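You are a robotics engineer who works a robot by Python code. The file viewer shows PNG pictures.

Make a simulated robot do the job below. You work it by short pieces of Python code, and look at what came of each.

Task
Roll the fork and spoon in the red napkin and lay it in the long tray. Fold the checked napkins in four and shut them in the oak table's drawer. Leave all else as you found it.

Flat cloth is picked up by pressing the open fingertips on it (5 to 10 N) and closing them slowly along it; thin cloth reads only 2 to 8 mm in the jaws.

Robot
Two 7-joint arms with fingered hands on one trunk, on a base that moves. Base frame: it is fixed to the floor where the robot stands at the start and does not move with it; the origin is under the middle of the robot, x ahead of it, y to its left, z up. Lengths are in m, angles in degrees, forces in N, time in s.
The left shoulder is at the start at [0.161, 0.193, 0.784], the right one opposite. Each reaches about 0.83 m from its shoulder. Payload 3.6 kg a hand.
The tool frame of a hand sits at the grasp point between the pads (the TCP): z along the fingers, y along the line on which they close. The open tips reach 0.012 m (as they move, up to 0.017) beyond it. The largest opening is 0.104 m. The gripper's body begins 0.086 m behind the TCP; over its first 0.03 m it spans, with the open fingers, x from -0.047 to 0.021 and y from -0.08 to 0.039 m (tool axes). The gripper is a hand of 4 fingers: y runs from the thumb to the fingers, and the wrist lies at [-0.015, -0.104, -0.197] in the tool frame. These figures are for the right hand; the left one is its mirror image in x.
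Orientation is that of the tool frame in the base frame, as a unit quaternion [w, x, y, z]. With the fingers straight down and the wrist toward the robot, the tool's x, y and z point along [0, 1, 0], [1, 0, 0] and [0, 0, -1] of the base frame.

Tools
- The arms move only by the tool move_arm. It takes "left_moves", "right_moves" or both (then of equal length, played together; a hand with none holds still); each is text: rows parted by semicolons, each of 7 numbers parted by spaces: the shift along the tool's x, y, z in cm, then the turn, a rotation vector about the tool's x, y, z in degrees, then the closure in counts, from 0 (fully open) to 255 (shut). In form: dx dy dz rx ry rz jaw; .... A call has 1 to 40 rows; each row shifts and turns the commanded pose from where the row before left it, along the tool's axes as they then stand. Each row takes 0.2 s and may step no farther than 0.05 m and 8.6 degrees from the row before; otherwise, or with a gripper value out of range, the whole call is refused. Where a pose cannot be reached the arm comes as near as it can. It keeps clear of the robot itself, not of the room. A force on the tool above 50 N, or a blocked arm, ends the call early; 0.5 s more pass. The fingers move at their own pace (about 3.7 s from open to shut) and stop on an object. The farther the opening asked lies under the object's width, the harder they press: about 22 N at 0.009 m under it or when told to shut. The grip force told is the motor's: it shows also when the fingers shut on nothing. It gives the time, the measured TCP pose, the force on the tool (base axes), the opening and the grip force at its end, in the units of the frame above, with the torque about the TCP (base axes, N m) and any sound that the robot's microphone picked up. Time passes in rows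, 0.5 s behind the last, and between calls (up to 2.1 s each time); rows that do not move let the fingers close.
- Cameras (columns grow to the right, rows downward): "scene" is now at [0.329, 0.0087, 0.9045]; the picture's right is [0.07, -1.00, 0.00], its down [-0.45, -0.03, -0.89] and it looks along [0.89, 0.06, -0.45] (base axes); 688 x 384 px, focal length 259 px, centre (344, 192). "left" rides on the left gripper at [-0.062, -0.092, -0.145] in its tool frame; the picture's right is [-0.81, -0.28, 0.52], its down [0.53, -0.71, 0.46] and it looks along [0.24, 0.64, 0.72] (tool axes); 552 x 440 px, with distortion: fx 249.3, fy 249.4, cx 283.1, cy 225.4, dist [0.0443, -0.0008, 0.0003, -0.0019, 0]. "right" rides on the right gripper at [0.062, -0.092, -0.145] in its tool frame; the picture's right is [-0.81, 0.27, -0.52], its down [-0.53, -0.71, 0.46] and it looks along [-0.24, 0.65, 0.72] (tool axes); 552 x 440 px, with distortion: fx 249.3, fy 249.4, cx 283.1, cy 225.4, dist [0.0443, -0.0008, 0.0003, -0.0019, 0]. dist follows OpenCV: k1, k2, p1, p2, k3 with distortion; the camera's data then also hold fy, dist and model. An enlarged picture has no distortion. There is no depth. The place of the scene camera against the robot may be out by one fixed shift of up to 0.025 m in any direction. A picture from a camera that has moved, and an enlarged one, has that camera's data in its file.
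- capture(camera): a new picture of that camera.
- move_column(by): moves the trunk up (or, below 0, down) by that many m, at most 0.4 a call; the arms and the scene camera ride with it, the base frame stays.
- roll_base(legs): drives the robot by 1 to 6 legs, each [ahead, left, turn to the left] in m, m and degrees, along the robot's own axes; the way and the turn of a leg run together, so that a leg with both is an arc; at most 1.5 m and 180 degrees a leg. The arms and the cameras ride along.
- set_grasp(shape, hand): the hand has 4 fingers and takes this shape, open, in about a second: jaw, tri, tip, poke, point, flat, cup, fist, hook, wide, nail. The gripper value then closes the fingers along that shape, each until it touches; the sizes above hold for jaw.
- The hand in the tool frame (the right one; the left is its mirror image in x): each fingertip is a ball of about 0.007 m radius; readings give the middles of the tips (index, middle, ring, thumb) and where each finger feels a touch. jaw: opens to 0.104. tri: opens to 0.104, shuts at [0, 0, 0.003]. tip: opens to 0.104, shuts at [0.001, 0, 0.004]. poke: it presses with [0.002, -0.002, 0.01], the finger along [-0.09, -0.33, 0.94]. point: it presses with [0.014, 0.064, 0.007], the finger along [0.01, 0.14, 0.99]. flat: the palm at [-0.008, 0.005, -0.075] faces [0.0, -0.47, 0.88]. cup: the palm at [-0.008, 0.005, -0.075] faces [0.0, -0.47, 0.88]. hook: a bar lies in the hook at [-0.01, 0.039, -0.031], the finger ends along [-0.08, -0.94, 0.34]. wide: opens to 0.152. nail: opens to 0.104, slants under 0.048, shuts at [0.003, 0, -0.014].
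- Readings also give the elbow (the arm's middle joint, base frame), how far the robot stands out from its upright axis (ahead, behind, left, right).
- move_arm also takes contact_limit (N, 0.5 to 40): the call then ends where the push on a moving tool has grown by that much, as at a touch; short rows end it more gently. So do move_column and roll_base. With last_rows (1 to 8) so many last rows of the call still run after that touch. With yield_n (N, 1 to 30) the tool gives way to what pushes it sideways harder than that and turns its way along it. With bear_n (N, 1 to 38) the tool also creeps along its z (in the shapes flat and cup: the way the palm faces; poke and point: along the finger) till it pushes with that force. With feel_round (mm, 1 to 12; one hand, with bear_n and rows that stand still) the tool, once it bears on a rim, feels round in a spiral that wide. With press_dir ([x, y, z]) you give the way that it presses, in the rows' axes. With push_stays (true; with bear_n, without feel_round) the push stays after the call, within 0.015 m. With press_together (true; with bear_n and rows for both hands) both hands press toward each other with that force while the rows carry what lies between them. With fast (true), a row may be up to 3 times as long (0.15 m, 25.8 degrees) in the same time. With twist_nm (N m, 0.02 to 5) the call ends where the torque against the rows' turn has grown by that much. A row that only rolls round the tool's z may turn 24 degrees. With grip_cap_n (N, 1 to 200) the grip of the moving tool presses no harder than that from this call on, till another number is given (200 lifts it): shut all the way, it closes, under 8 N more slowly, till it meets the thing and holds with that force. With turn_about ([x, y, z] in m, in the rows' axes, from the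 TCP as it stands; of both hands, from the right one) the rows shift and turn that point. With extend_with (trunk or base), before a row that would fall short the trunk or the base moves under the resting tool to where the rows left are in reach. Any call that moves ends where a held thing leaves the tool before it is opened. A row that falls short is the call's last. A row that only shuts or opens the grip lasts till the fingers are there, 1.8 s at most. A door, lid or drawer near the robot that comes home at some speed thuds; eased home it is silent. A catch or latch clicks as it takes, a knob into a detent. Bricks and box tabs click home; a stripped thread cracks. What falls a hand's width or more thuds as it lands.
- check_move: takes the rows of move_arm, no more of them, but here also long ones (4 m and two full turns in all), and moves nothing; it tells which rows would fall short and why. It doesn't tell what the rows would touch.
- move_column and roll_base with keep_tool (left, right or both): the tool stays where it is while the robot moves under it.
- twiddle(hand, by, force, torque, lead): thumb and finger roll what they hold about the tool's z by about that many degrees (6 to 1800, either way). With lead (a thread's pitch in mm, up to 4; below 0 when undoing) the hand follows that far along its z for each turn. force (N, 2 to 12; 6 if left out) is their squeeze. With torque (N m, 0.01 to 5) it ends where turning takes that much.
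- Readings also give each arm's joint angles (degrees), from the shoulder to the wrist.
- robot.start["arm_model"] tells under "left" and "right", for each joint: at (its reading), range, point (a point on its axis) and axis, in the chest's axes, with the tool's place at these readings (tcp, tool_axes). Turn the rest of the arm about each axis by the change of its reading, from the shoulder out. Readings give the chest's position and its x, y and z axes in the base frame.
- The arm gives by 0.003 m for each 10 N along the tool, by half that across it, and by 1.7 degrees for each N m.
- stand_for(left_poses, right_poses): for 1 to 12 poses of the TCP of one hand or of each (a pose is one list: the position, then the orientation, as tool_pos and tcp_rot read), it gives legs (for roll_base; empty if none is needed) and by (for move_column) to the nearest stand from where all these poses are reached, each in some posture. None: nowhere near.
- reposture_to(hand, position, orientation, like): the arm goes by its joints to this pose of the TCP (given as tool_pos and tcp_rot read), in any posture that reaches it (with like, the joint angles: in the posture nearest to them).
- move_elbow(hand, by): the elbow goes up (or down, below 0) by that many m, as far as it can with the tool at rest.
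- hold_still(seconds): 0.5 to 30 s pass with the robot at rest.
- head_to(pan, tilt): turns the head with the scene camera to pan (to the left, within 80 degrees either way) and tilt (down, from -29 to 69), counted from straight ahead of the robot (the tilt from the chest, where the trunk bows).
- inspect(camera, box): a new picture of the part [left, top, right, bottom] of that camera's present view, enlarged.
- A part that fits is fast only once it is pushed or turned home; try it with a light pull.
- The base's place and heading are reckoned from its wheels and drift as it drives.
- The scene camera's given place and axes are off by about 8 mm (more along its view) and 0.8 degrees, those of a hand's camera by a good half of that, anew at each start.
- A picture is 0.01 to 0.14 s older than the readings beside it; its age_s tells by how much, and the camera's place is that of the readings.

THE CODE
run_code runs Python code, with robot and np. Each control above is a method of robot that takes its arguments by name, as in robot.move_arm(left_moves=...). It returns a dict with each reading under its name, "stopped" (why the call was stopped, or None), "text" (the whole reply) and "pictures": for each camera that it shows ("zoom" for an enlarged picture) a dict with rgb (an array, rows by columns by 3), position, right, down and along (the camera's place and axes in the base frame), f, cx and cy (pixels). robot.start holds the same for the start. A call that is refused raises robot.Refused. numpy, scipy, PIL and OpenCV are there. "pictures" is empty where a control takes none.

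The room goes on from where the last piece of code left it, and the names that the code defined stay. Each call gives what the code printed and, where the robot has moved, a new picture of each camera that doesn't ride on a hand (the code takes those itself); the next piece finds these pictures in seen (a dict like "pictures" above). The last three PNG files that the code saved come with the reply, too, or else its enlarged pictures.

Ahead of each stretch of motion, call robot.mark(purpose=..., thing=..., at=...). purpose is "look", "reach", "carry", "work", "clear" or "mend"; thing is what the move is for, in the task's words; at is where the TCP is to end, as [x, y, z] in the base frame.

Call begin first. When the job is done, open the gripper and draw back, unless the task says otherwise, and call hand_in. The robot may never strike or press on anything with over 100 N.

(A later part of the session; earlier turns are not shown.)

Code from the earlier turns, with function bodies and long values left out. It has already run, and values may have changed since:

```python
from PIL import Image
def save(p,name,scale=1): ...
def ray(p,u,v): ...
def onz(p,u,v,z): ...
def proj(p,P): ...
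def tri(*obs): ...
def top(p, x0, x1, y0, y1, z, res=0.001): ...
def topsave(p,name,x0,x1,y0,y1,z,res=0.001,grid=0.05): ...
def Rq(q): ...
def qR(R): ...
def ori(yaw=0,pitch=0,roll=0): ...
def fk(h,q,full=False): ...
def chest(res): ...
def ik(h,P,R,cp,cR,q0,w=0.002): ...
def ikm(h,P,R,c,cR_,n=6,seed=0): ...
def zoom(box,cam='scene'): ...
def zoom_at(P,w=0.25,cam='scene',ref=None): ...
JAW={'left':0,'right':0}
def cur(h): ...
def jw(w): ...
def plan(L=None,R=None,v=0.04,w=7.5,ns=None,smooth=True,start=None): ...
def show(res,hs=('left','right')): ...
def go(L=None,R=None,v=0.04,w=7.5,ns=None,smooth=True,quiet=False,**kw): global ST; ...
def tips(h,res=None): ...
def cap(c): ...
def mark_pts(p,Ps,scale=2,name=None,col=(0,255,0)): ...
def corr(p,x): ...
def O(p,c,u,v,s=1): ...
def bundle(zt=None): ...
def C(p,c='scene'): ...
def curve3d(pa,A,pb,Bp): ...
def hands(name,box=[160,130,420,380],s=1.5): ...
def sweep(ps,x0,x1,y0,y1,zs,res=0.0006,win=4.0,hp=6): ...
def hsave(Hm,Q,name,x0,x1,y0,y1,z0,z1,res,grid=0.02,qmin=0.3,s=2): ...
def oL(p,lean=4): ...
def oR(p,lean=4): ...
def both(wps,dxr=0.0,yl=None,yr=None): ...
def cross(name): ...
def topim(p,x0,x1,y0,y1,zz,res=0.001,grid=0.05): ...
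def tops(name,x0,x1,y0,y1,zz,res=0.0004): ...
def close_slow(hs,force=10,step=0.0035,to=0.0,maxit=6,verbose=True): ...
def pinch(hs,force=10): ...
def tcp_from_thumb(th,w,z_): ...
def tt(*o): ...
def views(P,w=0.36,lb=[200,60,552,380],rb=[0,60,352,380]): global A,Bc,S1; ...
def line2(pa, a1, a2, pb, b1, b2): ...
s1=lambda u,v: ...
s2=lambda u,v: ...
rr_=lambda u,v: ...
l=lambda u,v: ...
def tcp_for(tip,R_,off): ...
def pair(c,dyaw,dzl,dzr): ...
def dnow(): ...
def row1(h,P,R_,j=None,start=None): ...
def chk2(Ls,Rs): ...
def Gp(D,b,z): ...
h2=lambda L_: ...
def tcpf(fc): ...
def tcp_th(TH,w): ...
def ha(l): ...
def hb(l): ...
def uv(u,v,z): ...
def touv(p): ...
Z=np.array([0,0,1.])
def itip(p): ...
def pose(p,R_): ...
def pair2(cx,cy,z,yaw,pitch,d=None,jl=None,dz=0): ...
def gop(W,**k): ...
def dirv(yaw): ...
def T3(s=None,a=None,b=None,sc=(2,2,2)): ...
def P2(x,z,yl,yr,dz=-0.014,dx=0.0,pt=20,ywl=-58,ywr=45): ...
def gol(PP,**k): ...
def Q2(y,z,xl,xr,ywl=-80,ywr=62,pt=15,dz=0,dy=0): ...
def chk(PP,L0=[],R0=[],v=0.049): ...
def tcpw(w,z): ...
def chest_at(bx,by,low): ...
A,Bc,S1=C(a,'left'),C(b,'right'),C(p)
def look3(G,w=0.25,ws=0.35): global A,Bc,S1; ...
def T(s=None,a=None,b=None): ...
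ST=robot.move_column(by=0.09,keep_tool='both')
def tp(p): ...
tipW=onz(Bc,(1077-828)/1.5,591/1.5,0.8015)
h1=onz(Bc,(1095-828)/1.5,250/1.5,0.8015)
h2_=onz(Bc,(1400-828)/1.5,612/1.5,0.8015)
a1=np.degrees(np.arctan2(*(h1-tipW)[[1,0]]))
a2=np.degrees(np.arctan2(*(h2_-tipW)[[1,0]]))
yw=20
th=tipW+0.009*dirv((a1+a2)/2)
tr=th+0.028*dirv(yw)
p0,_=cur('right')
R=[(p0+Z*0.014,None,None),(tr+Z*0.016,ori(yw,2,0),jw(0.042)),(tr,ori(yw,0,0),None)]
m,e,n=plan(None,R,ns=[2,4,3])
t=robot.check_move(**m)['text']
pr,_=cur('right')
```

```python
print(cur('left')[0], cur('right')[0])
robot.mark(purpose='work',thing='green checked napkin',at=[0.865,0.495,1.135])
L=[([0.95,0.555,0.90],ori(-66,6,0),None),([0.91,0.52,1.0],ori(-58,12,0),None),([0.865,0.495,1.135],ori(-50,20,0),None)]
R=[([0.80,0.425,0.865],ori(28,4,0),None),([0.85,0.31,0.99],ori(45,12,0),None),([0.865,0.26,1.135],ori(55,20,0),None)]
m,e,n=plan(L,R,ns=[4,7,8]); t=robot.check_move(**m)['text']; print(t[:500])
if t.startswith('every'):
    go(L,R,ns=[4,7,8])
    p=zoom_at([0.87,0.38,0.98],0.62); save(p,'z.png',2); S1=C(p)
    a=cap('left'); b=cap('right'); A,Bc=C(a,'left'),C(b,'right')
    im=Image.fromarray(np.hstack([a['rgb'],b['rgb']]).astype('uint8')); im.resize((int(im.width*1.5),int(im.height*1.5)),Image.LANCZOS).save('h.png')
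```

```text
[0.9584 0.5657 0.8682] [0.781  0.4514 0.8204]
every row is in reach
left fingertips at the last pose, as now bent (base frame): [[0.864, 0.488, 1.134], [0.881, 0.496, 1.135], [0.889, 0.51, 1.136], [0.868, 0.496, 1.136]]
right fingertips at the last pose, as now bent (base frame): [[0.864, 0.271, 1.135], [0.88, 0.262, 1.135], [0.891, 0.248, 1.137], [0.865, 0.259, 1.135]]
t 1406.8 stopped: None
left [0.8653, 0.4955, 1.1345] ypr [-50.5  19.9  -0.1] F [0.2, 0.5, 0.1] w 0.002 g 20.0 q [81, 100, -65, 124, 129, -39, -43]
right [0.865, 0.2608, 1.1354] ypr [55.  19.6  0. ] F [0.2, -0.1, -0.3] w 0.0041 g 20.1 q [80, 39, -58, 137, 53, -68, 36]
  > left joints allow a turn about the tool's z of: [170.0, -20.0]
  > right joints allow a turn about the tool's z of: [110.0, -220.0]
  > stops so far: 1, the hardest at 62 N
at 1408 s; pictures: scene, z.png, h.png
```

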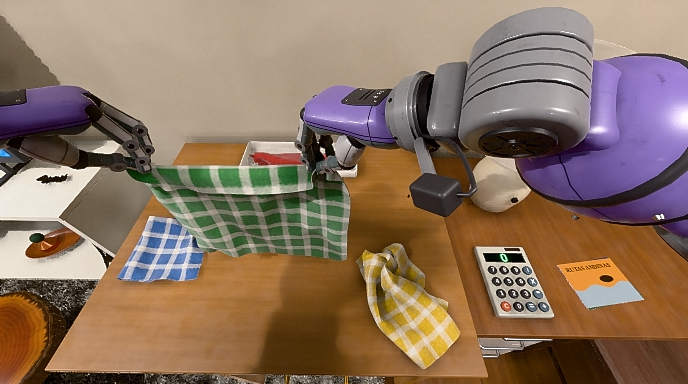

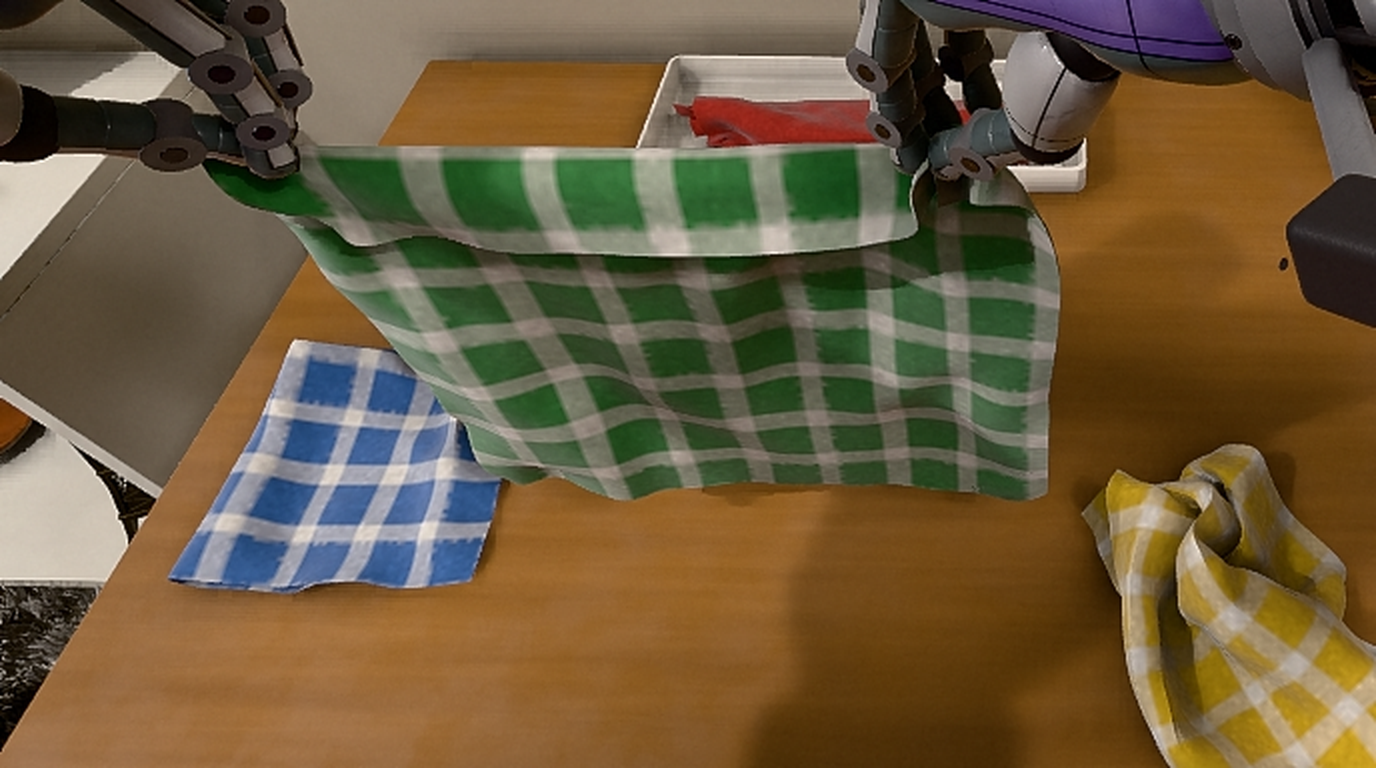

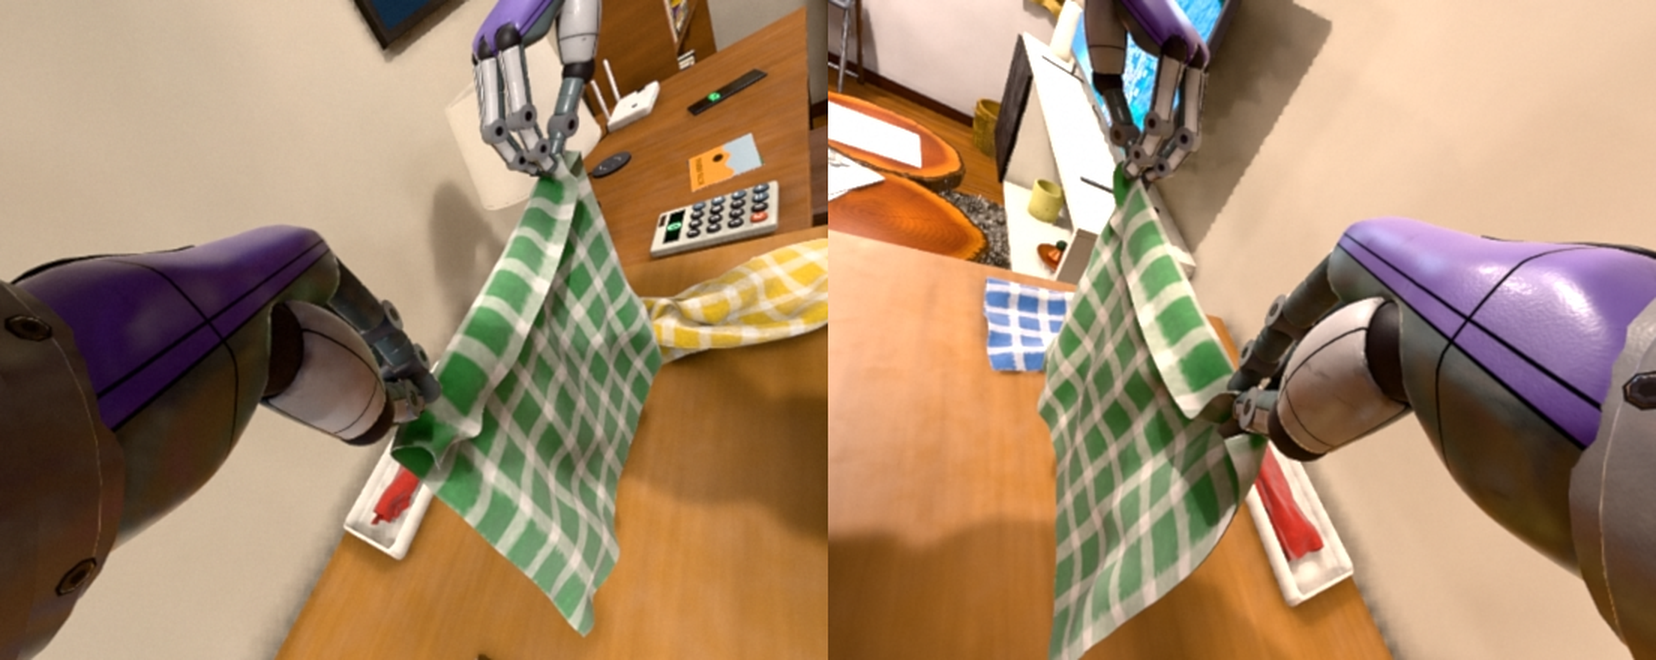

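```python
print('LB',T((520,485),(587,636)),T((520,485),(587,636),(1048,365)))
print('RB',T((1045,497),(662,362)))
print('mid',T((628,500),(619,552)),T((628,500),None,(1038,412)))
print('left side',T((385,345),(450,525)))
```

```text
LB ([0.8864, 0.5226, 0.8513], [0.0032, 0.0032]) ([0.8861, 0.5227, 0.8546], [0.0045, 0.0021, 0.0025])
RB ([0.8753, 0.224, 0.8432], [0.0049, 0.0049])
mid ([0.872, 0.4551, 0.859], [0.0015, 0.0015]) ([0.8731, 0.4576, 0.8526], [0.0003, 0.0003])
left side ([0.8879, 0.518, 1.0224], [0.0209, 0.0209])
at 1408 s; pictures: none, as the robot has not moved
```

```python
robot.mark(purpose='work',thing='green checked napkin',at=[1.03,0.497,0.94])
yl,yr=0.497,0.260
k=dict(yl=yl,yr=yr,dz=0,ywl=-50,ywr=48)
k3=dict(k); k3['ywr']=42
gol([P2(0.855,1.097,**k),P2(0.86,1.073,**k),P2(0.908,1.047,**k),P2(0.975,0.994,**k3),P2(1.035,0.942,**k3)],ns=[5,3,4,5,5])
views([0.92,0.375,0.85],0.55)
```

```text
t 1412.6 stopped: None
left [1.0347, 0.4977, 0.9417] ypr [-50.  20.  -0.] F [0.6, 0.4, 0.5] w 0.0017 g 20.0 q [74, 62, -75, 77, 135, -35, -72]
right [1.0362, 0.2601, 0.9421] ypr [41.9 20.1 -0.1] F [-0.2, -0.3, 0.1] w 0.0034 g 20.1 q [68, 29, -69, 94, 33, -38, 28]
  > left joints allow a turn about the tool's z of: [80.0, -20.0]
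  > right joints allow a turn about the tool's z of: [190.0, -20.0]
  > stops so far: 1, the hardest at 62 N
at 1414 s; pictures: scene, h.png, z.png
```

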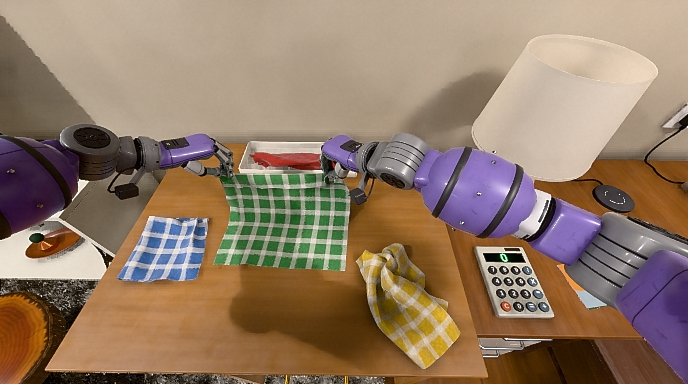

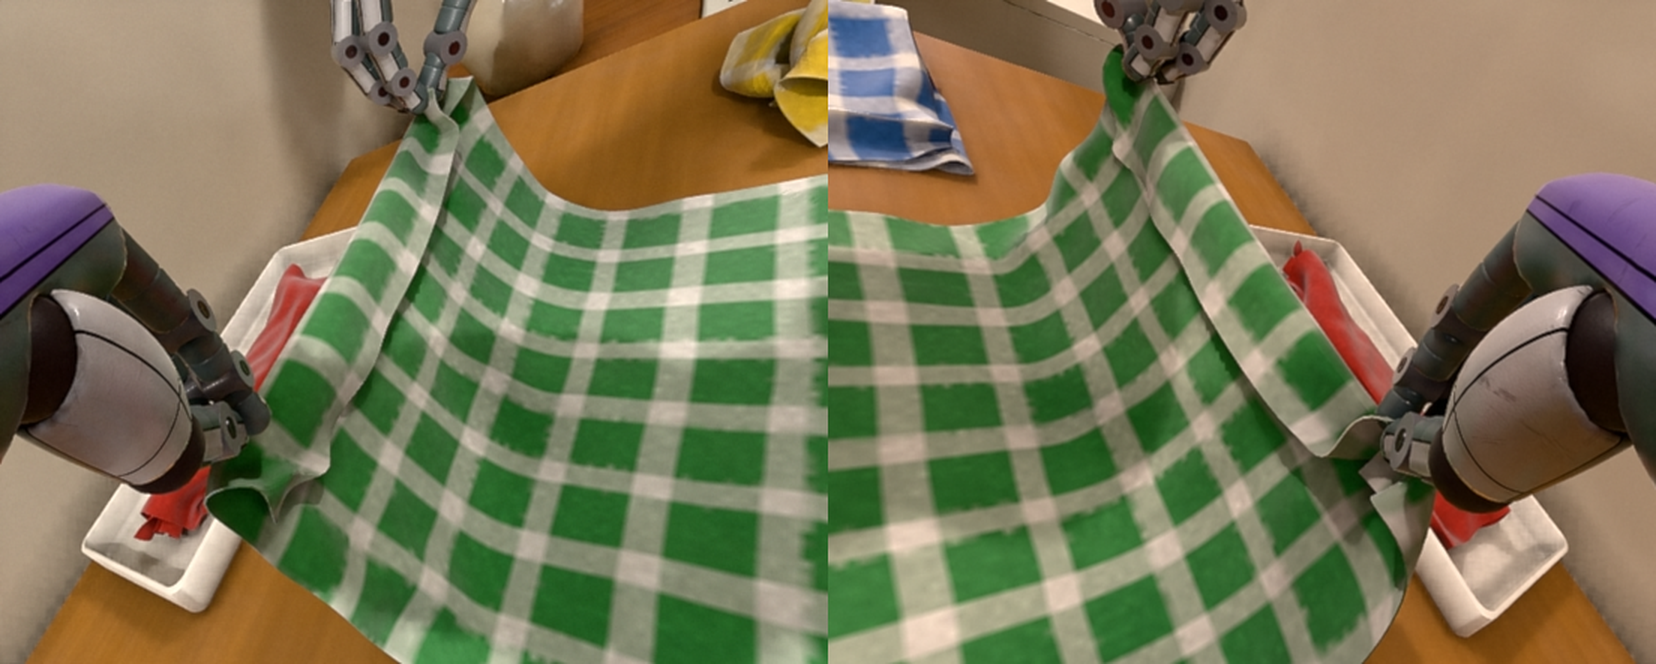

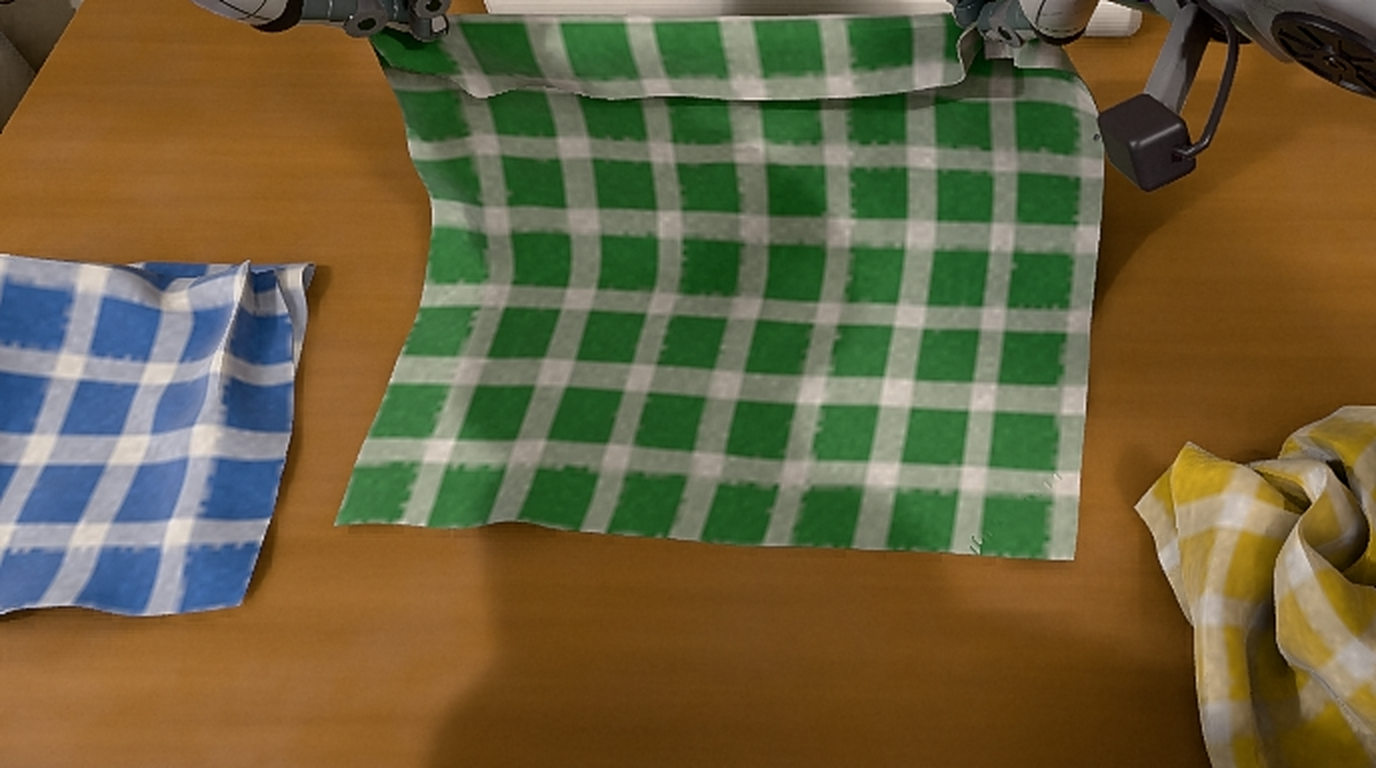

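```python
bl=onz(S1,335/2,524/2,0.803); br=onz(S1,1074/2,560/2,0.803); print(bl,br, onz(S1,420/2,305/2,0.806),onz(S1,1090/2,330/2,0.806))
robot.mark(purpose='work',thing='green checked napkin',at=[0.905,0.503,0.85])
gol([P2(0.99,0.932,yl+0.002,yr+0.002,dz=0,pt=12,ywl=-50,ywr=42),P2(0.945,0.892,yl+0.005,yr+0.004,dz=0,dx=-0.006,pt=2,ywl=-42,ywr=45),P2(0.912,0.852,yl+0.008,yr+0.006,dz=0,dx=-0.012,pt=-8,ywl=-35,ywr=48)],ns=[4,5,5])
views([0.92,0.375,0.82],0.5)
```

```text
[0.8801 0.5316 0.803 ] [0.8658 0.2262 0.803 ] [0.9843 0.5255 0.806 ] [0.9724 0.219  0.806 ]
t 1415.8 stopped: stopped in row 10 (left hand): the held thing left the tool; the commanded pose is now the measured one
left [0.943, 0.502, 0.8902] ypr [-41.4   1.5  -0.2] F [0.4, 0.8, 0.6] w 0.0008 g 19.3 q [86, 70, -100, 100, 90, -26, -18]
right [0.9366, 0.2643, 0.8901] ypr [45.1  1.5 -0. ] F [0.2, -0.8, -0.3] w 0.0035 g 20.0 q [67, 28, -76, 103, 37, -58, 30]
  > left joints allow a turn about the tool's z of: [0.0, 0.0]
  > right joints allow a turn about the tool's z of: [90.0, -170.0]
  > stops so far: 1, the hardest at 62 N
  > stopped in row 10 (left hand): the held thing left the tool; the commanded pose is now the measured one
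at 1417 s; pictures: scene, h.png, z.png
```

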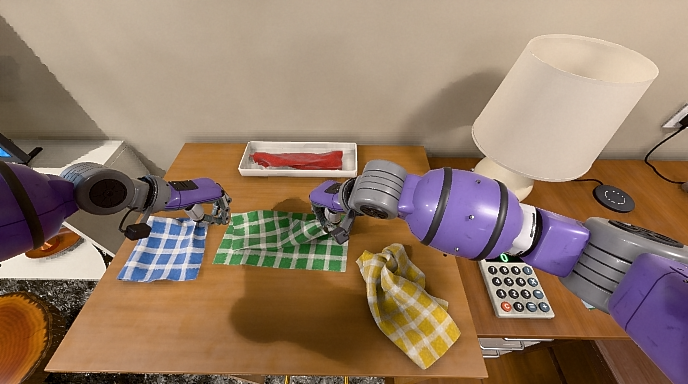

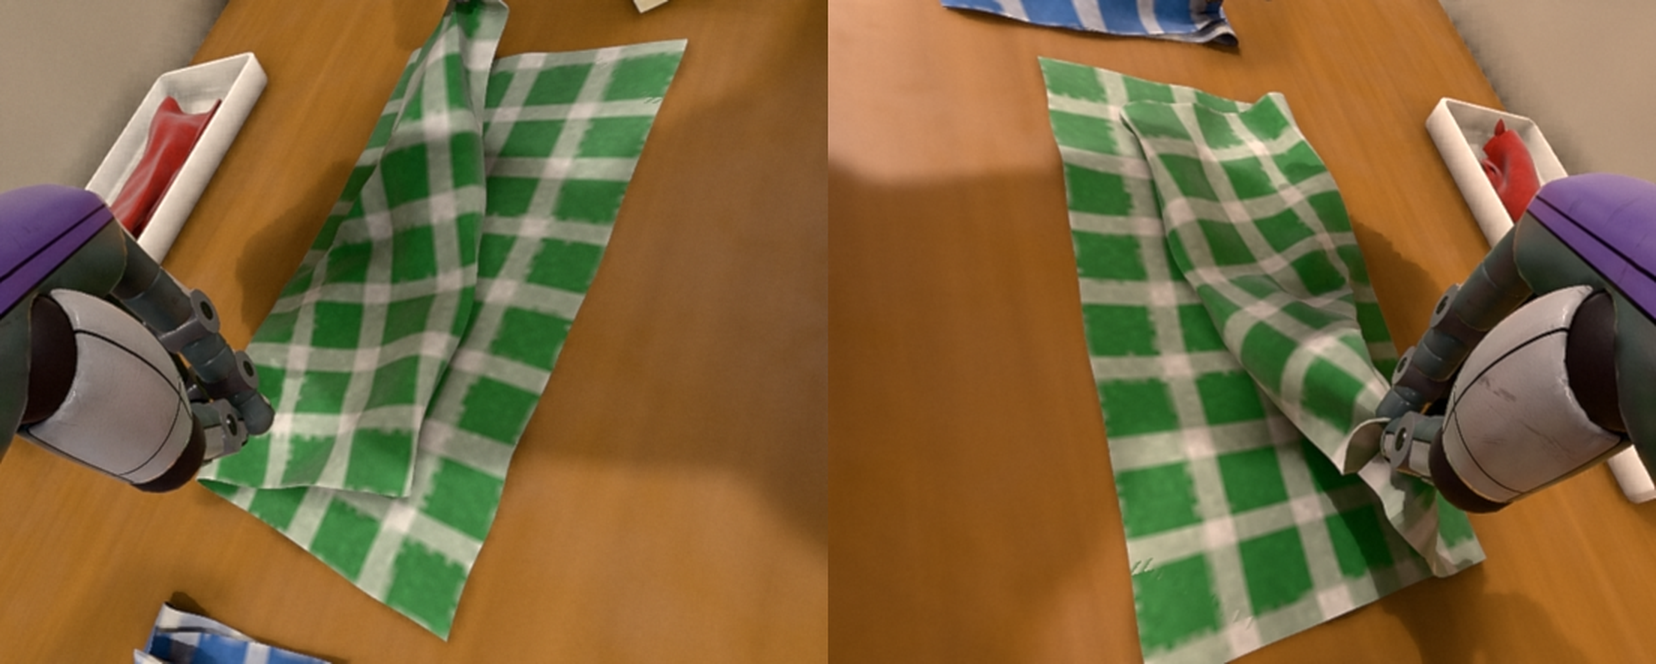

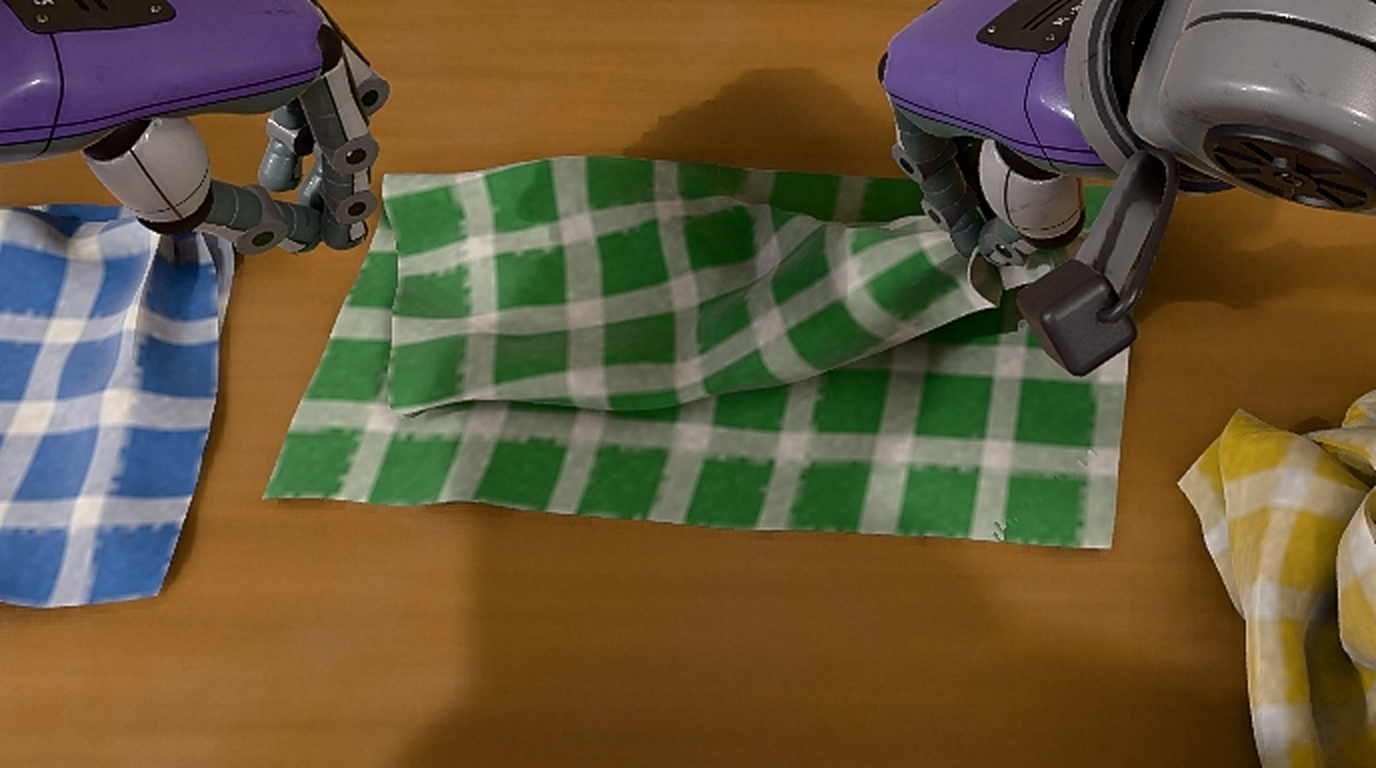

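```python
JAW['left']=255; JAW['right']=255
robot.mark(purpose='work',thing='green checked napkin',at=[0.897,0.257,0.822])
R=[([0.905,0.26,0.852],ori(47,-6,0),None),([0.893,0.257,0.832],ori(48,-4,0),None)]
L=[([0.93,0.515,0.888],ori(-45,2,0),jw(0.02)),([0.915,0.52,0.88],ori(-48,2,0),jw(0.034))]
m,e,n=plan(L,R,ns=[5,4]); t=robot.check_move(**m)['text']; print(t[:300])
if t.startswith('every'): go(L,R,ns=[5,4])
look3([0.93,0.46,0.81],0.22,0.42)
```

```text
every row is in reach
left fingertips at the last pose, as now bent (base frame): [[0.912, 0.512, 0.877], [0.929, 0.523, 0.878], [0.938, 0.535, 0.88], [0.918, 0.52, 0.881]]
right fingertips at the last pose, as now bent (base frame): [[0.894, 0.266, 0.828], [0.907, 0.256, 0.828], [0.917, 0.242, 0.83
t 1419.4 stopped: None
left [0.9147, 0.5202, 0.8802] ypr [-48.    2.    0.2] F [0.5, 0.6, 0.3] w 0.0329 g 0.1 q [82, 74, -97, 100, 104, -26, -40]
right [0.8925, 0.257, 0.832] ypr [48.1 -4.2 -0. ] F [0.2, -0.8, -0.1] w 0.0035 g 20.1 q [62, 27, -80, 102, 34, -57, 29]
  > left joints allow a turn about the tool's z of: [160.0, 0.0]
  > right joints allow a turn about the tool's z of: [110.0, -140.0]
  > stops so far: 1, the hardest at 62 N
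at 1419 s; pictures: scene, h.png, z.png
```

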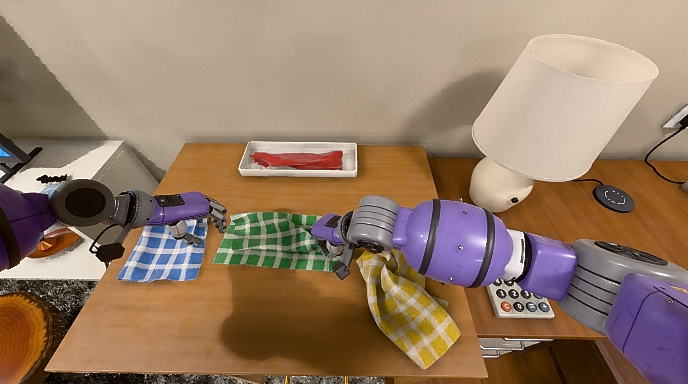

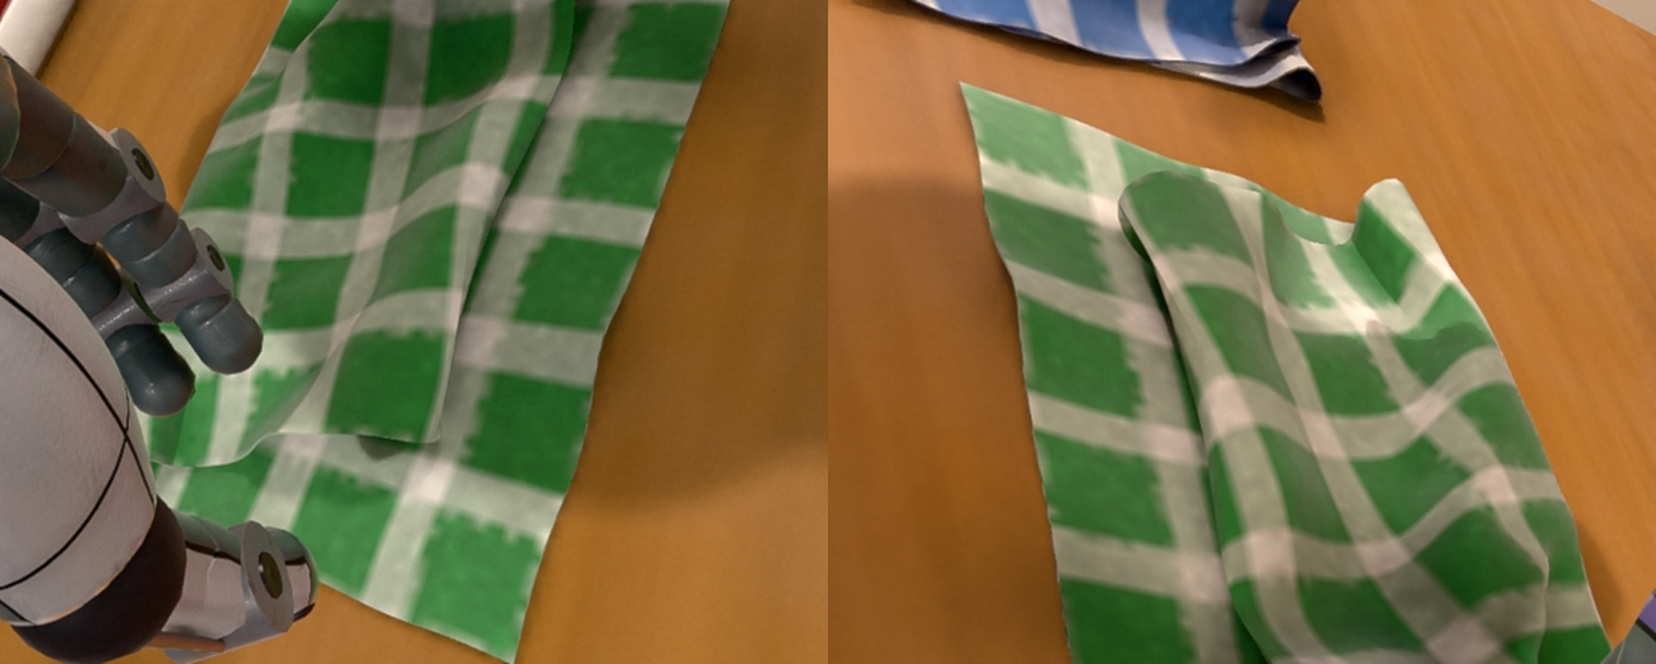

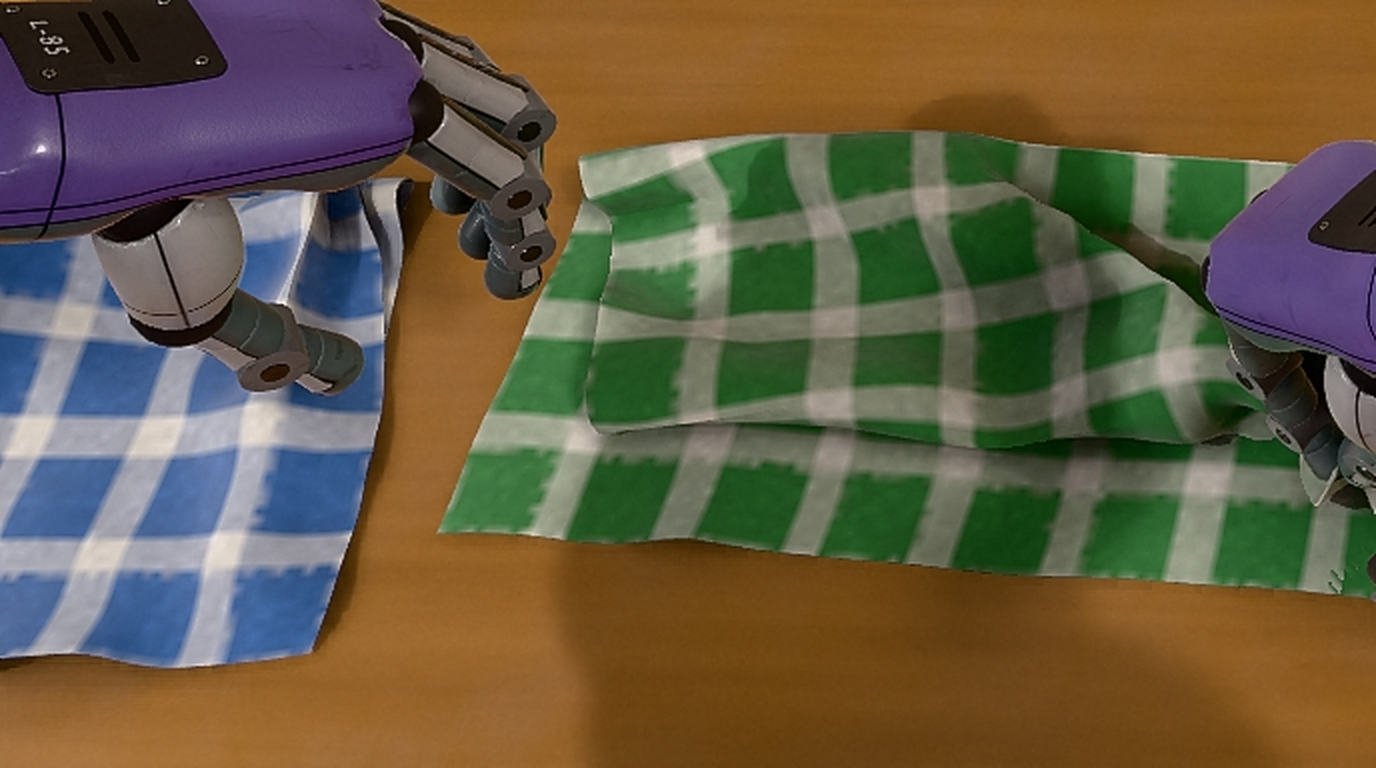

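```python
a=zoom([250,100,552,420],'left'); b=zoom([60,130,330,400],'right'); A,Bc=C(a,'left'),C(b,'right')
H=min(a['rgb'].shape[0],b['rgb'].shape[0])
im=Image.fromarray(np.hstack([a['rgb'][:H],b['rgb'][:H]]).astype('uint8')); im.resize((int(im.width*1.5),int(im.height*1.5)),Image.LANCZOS).save('h.png'); print(a['rgb'].shape,b['rgb'].shape)
p=zoom_at([0.93,0.375,0.81],0.42); save(p,'z.png',2); S1=C(p)
a2=zoom_at([0.915,0.485,0.812],0.1,'left'); b2=zoom_at([0.915,0.485,0.812],0.1,'right')
im=Image.fromarray(np.hstack([a2['rgb'],b2['rgb']]).astype('uint8')); im.resize((int(im.width*1.5),int(im.height*1.5)),Image.LANCZOS).save('a.png'); A2,B2=C(a2,'left'),C(b2,'right')
```

```text
(443, 552, 3) (443, 552, 3)
at 1419 s; pictures: h.png, z.png, a.png
```

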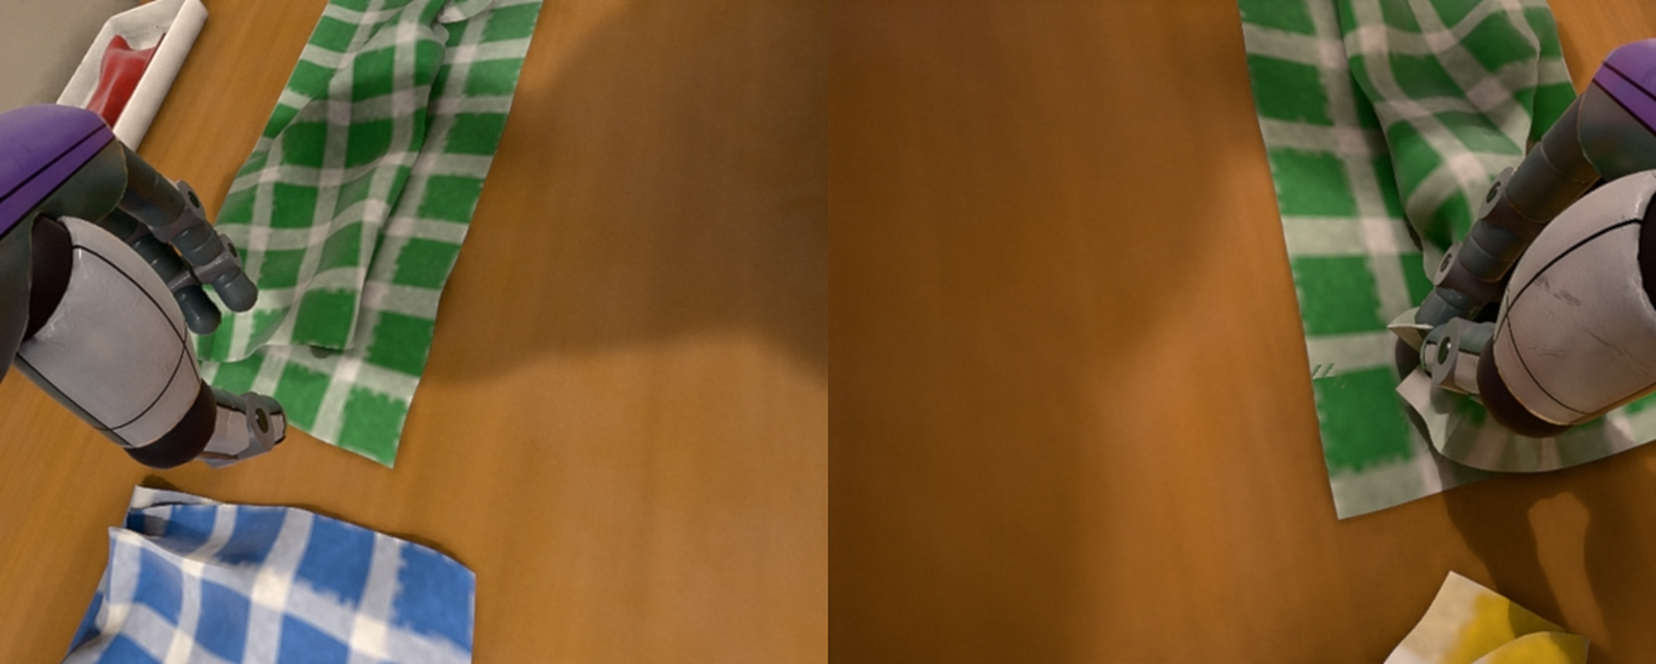

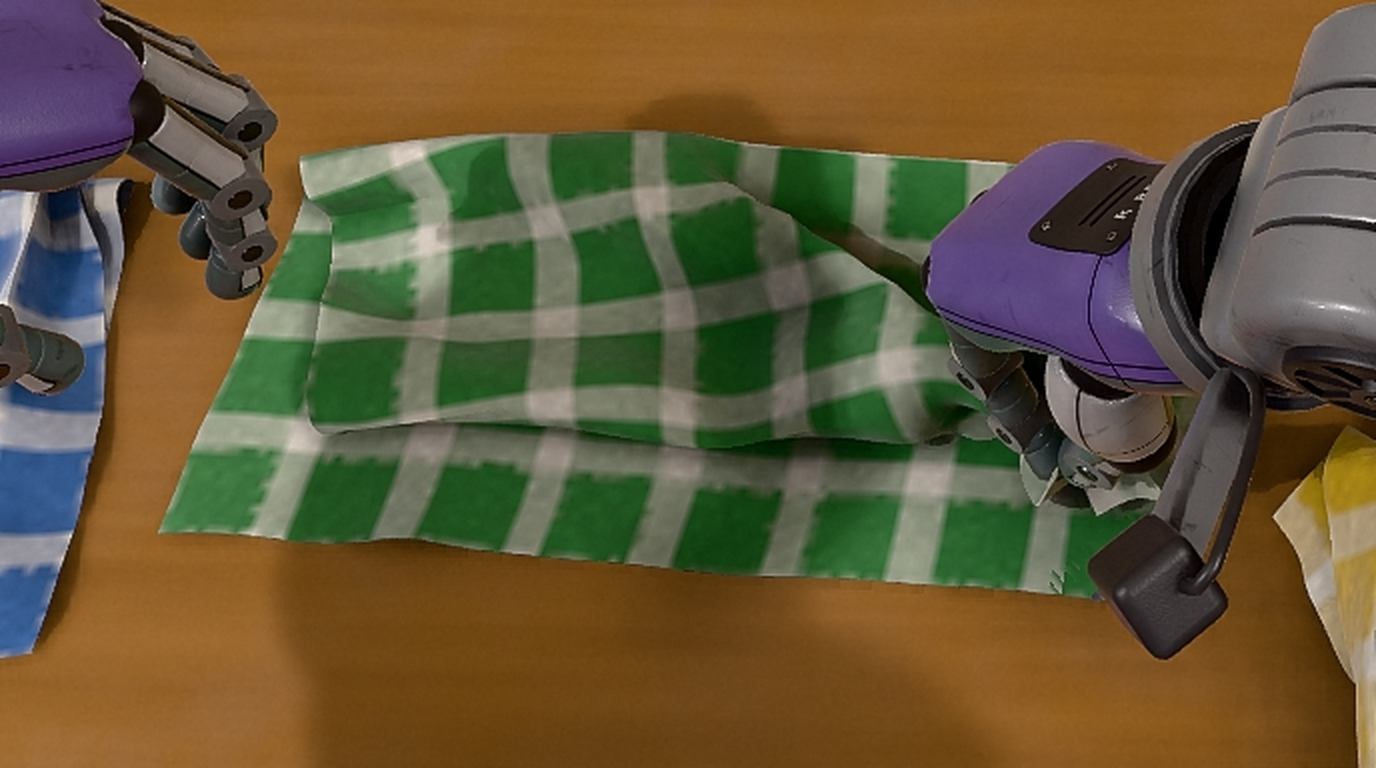

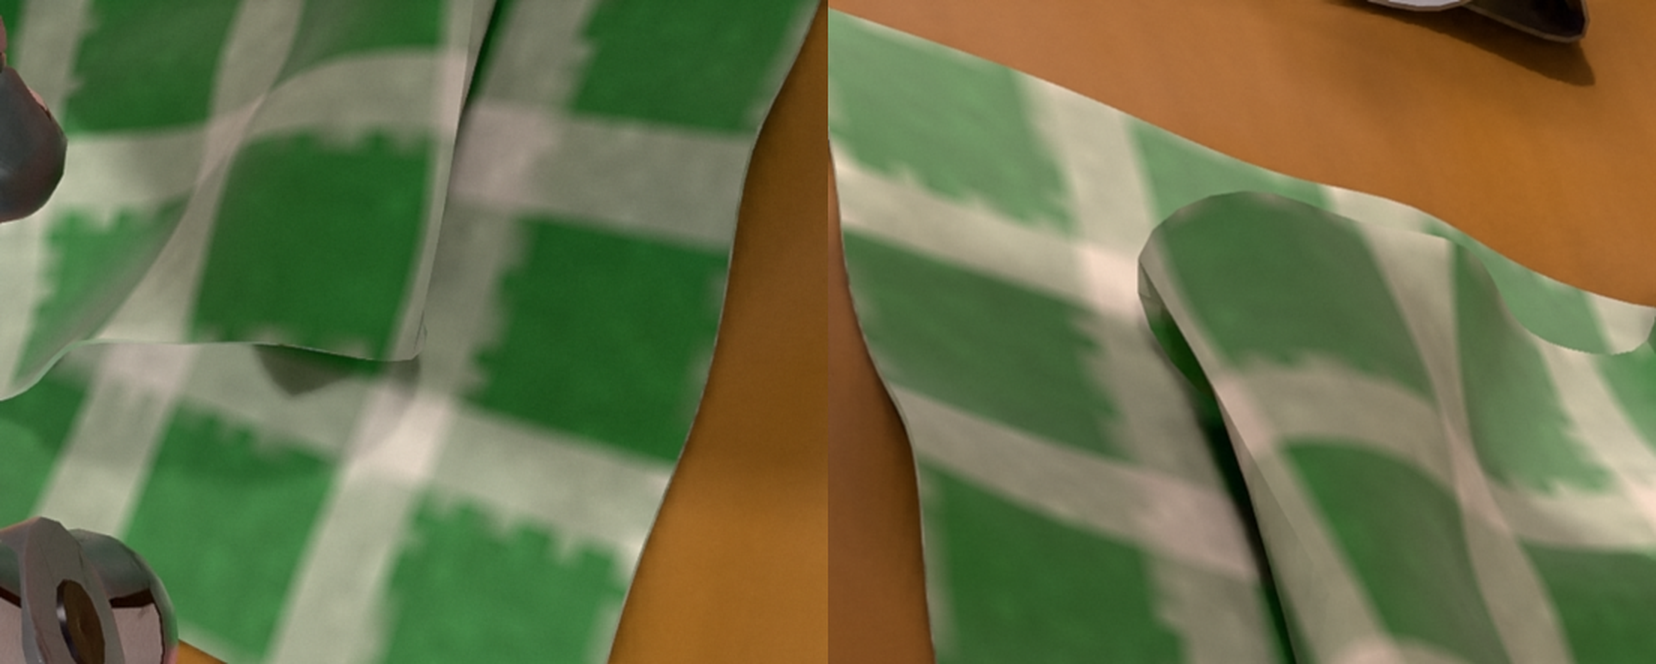

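```python
bl=onz(S1,160/2,532/2,0.802); br=onz(Bc,(1339-828)/1.5,519/1.5,0.802); print(bl,onz(A,393/1.5,467/1.5,0.802),br)
tl=bl+0.029*dirv(-48); tr=br+0.029*dirv(43); tl[2]=tr[2]=0.8165
robot.mark(purpose='mend',thing='green checked napkin',at=tr.tolist())
go(None,[([0.93,0.26,0.862],ori(46,2,0),None),([0.985,0.262,0.85],ori(45,5,0),None),(None,None,jw(0.03))],ns=[4,5,6],quiet=True)
L=[(None,None,jw(0.040)),(tl+Z*0.04,ori(-48,0,0),None),(tl+Z*0.018,None,None)]
R=[([0.975,0.255,0.89],None,jw(0.041)),(tr+Z*0.05,ori(43,0,0),None),(tr+Z*0.018,None,None)]
m,e,n=plan(L,R,ns=[3,5,3]); t=robot.check_move(**m)['text']; print(t[:300])
if t.startswith('every'): go(L,R,ns=[3,5,3])
views([0.92,0.375,0.82],0.5,lb=[200,100,552,420],rb=[0,100,352,420]); print(tips('left'),tips('right'))
```

```text
[0.883  0.5335 0.802 ] [0.8828 0.5336 0.802 ] [0.8613 0.2244 0.802 ]
every row is in reach
left fingertips at the last pose, as now bent (base frame): [[0.914, 0.49, 0.831], [0.927, 0.502, 0.831], [0.94, 0.512, 0.835], [0.887, 0.531, 0.832]]
right fingertips at the last pose, as now bent (base frame): [[0.895, 0.264, 0.831], [0.906, 0.251, 0.831], [0.918, 0.239, 0.83
t 1426.2 stopped: None
left [0.9023, 0.5119, 0.8345] ypr [-48.1  -0.1  -0.1] F [0.4, 0.4, 0.6] w 0.0392 g 0.0 q [77, 70, -99, 97, 100, -22, -37]
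right [0.8827, 0.2447, 0.835] ypr [43.1 -0.1  0.2] F [0.1, -0.7, -0.3] w 0.0393 g 0.1 q [58, 31, -78, 108, 26, -57, 37]
  > left joints allow a turn about the tool's z of: [160.0, 0.0]
  > right joints allow a turn about the tool's z of: [110.0, -190.0]
  > stops so far: 1, the hardest at 62 N
[[0.9163 0.4882 0.8305]
 [0.9283 0.4987 0.8303]
 [0.9421 0.51   0.8347]
 [0.884  0.5319 0.8317]] [[0.8977 0.2675 0.8315]
 [0.9093 0.255  0.8302]
 [0.9217 0.2438 0.8341]
 [0.8628 0.2243 0.8314]]
at 1426 s; pictures: scene, h.png, z.png
```

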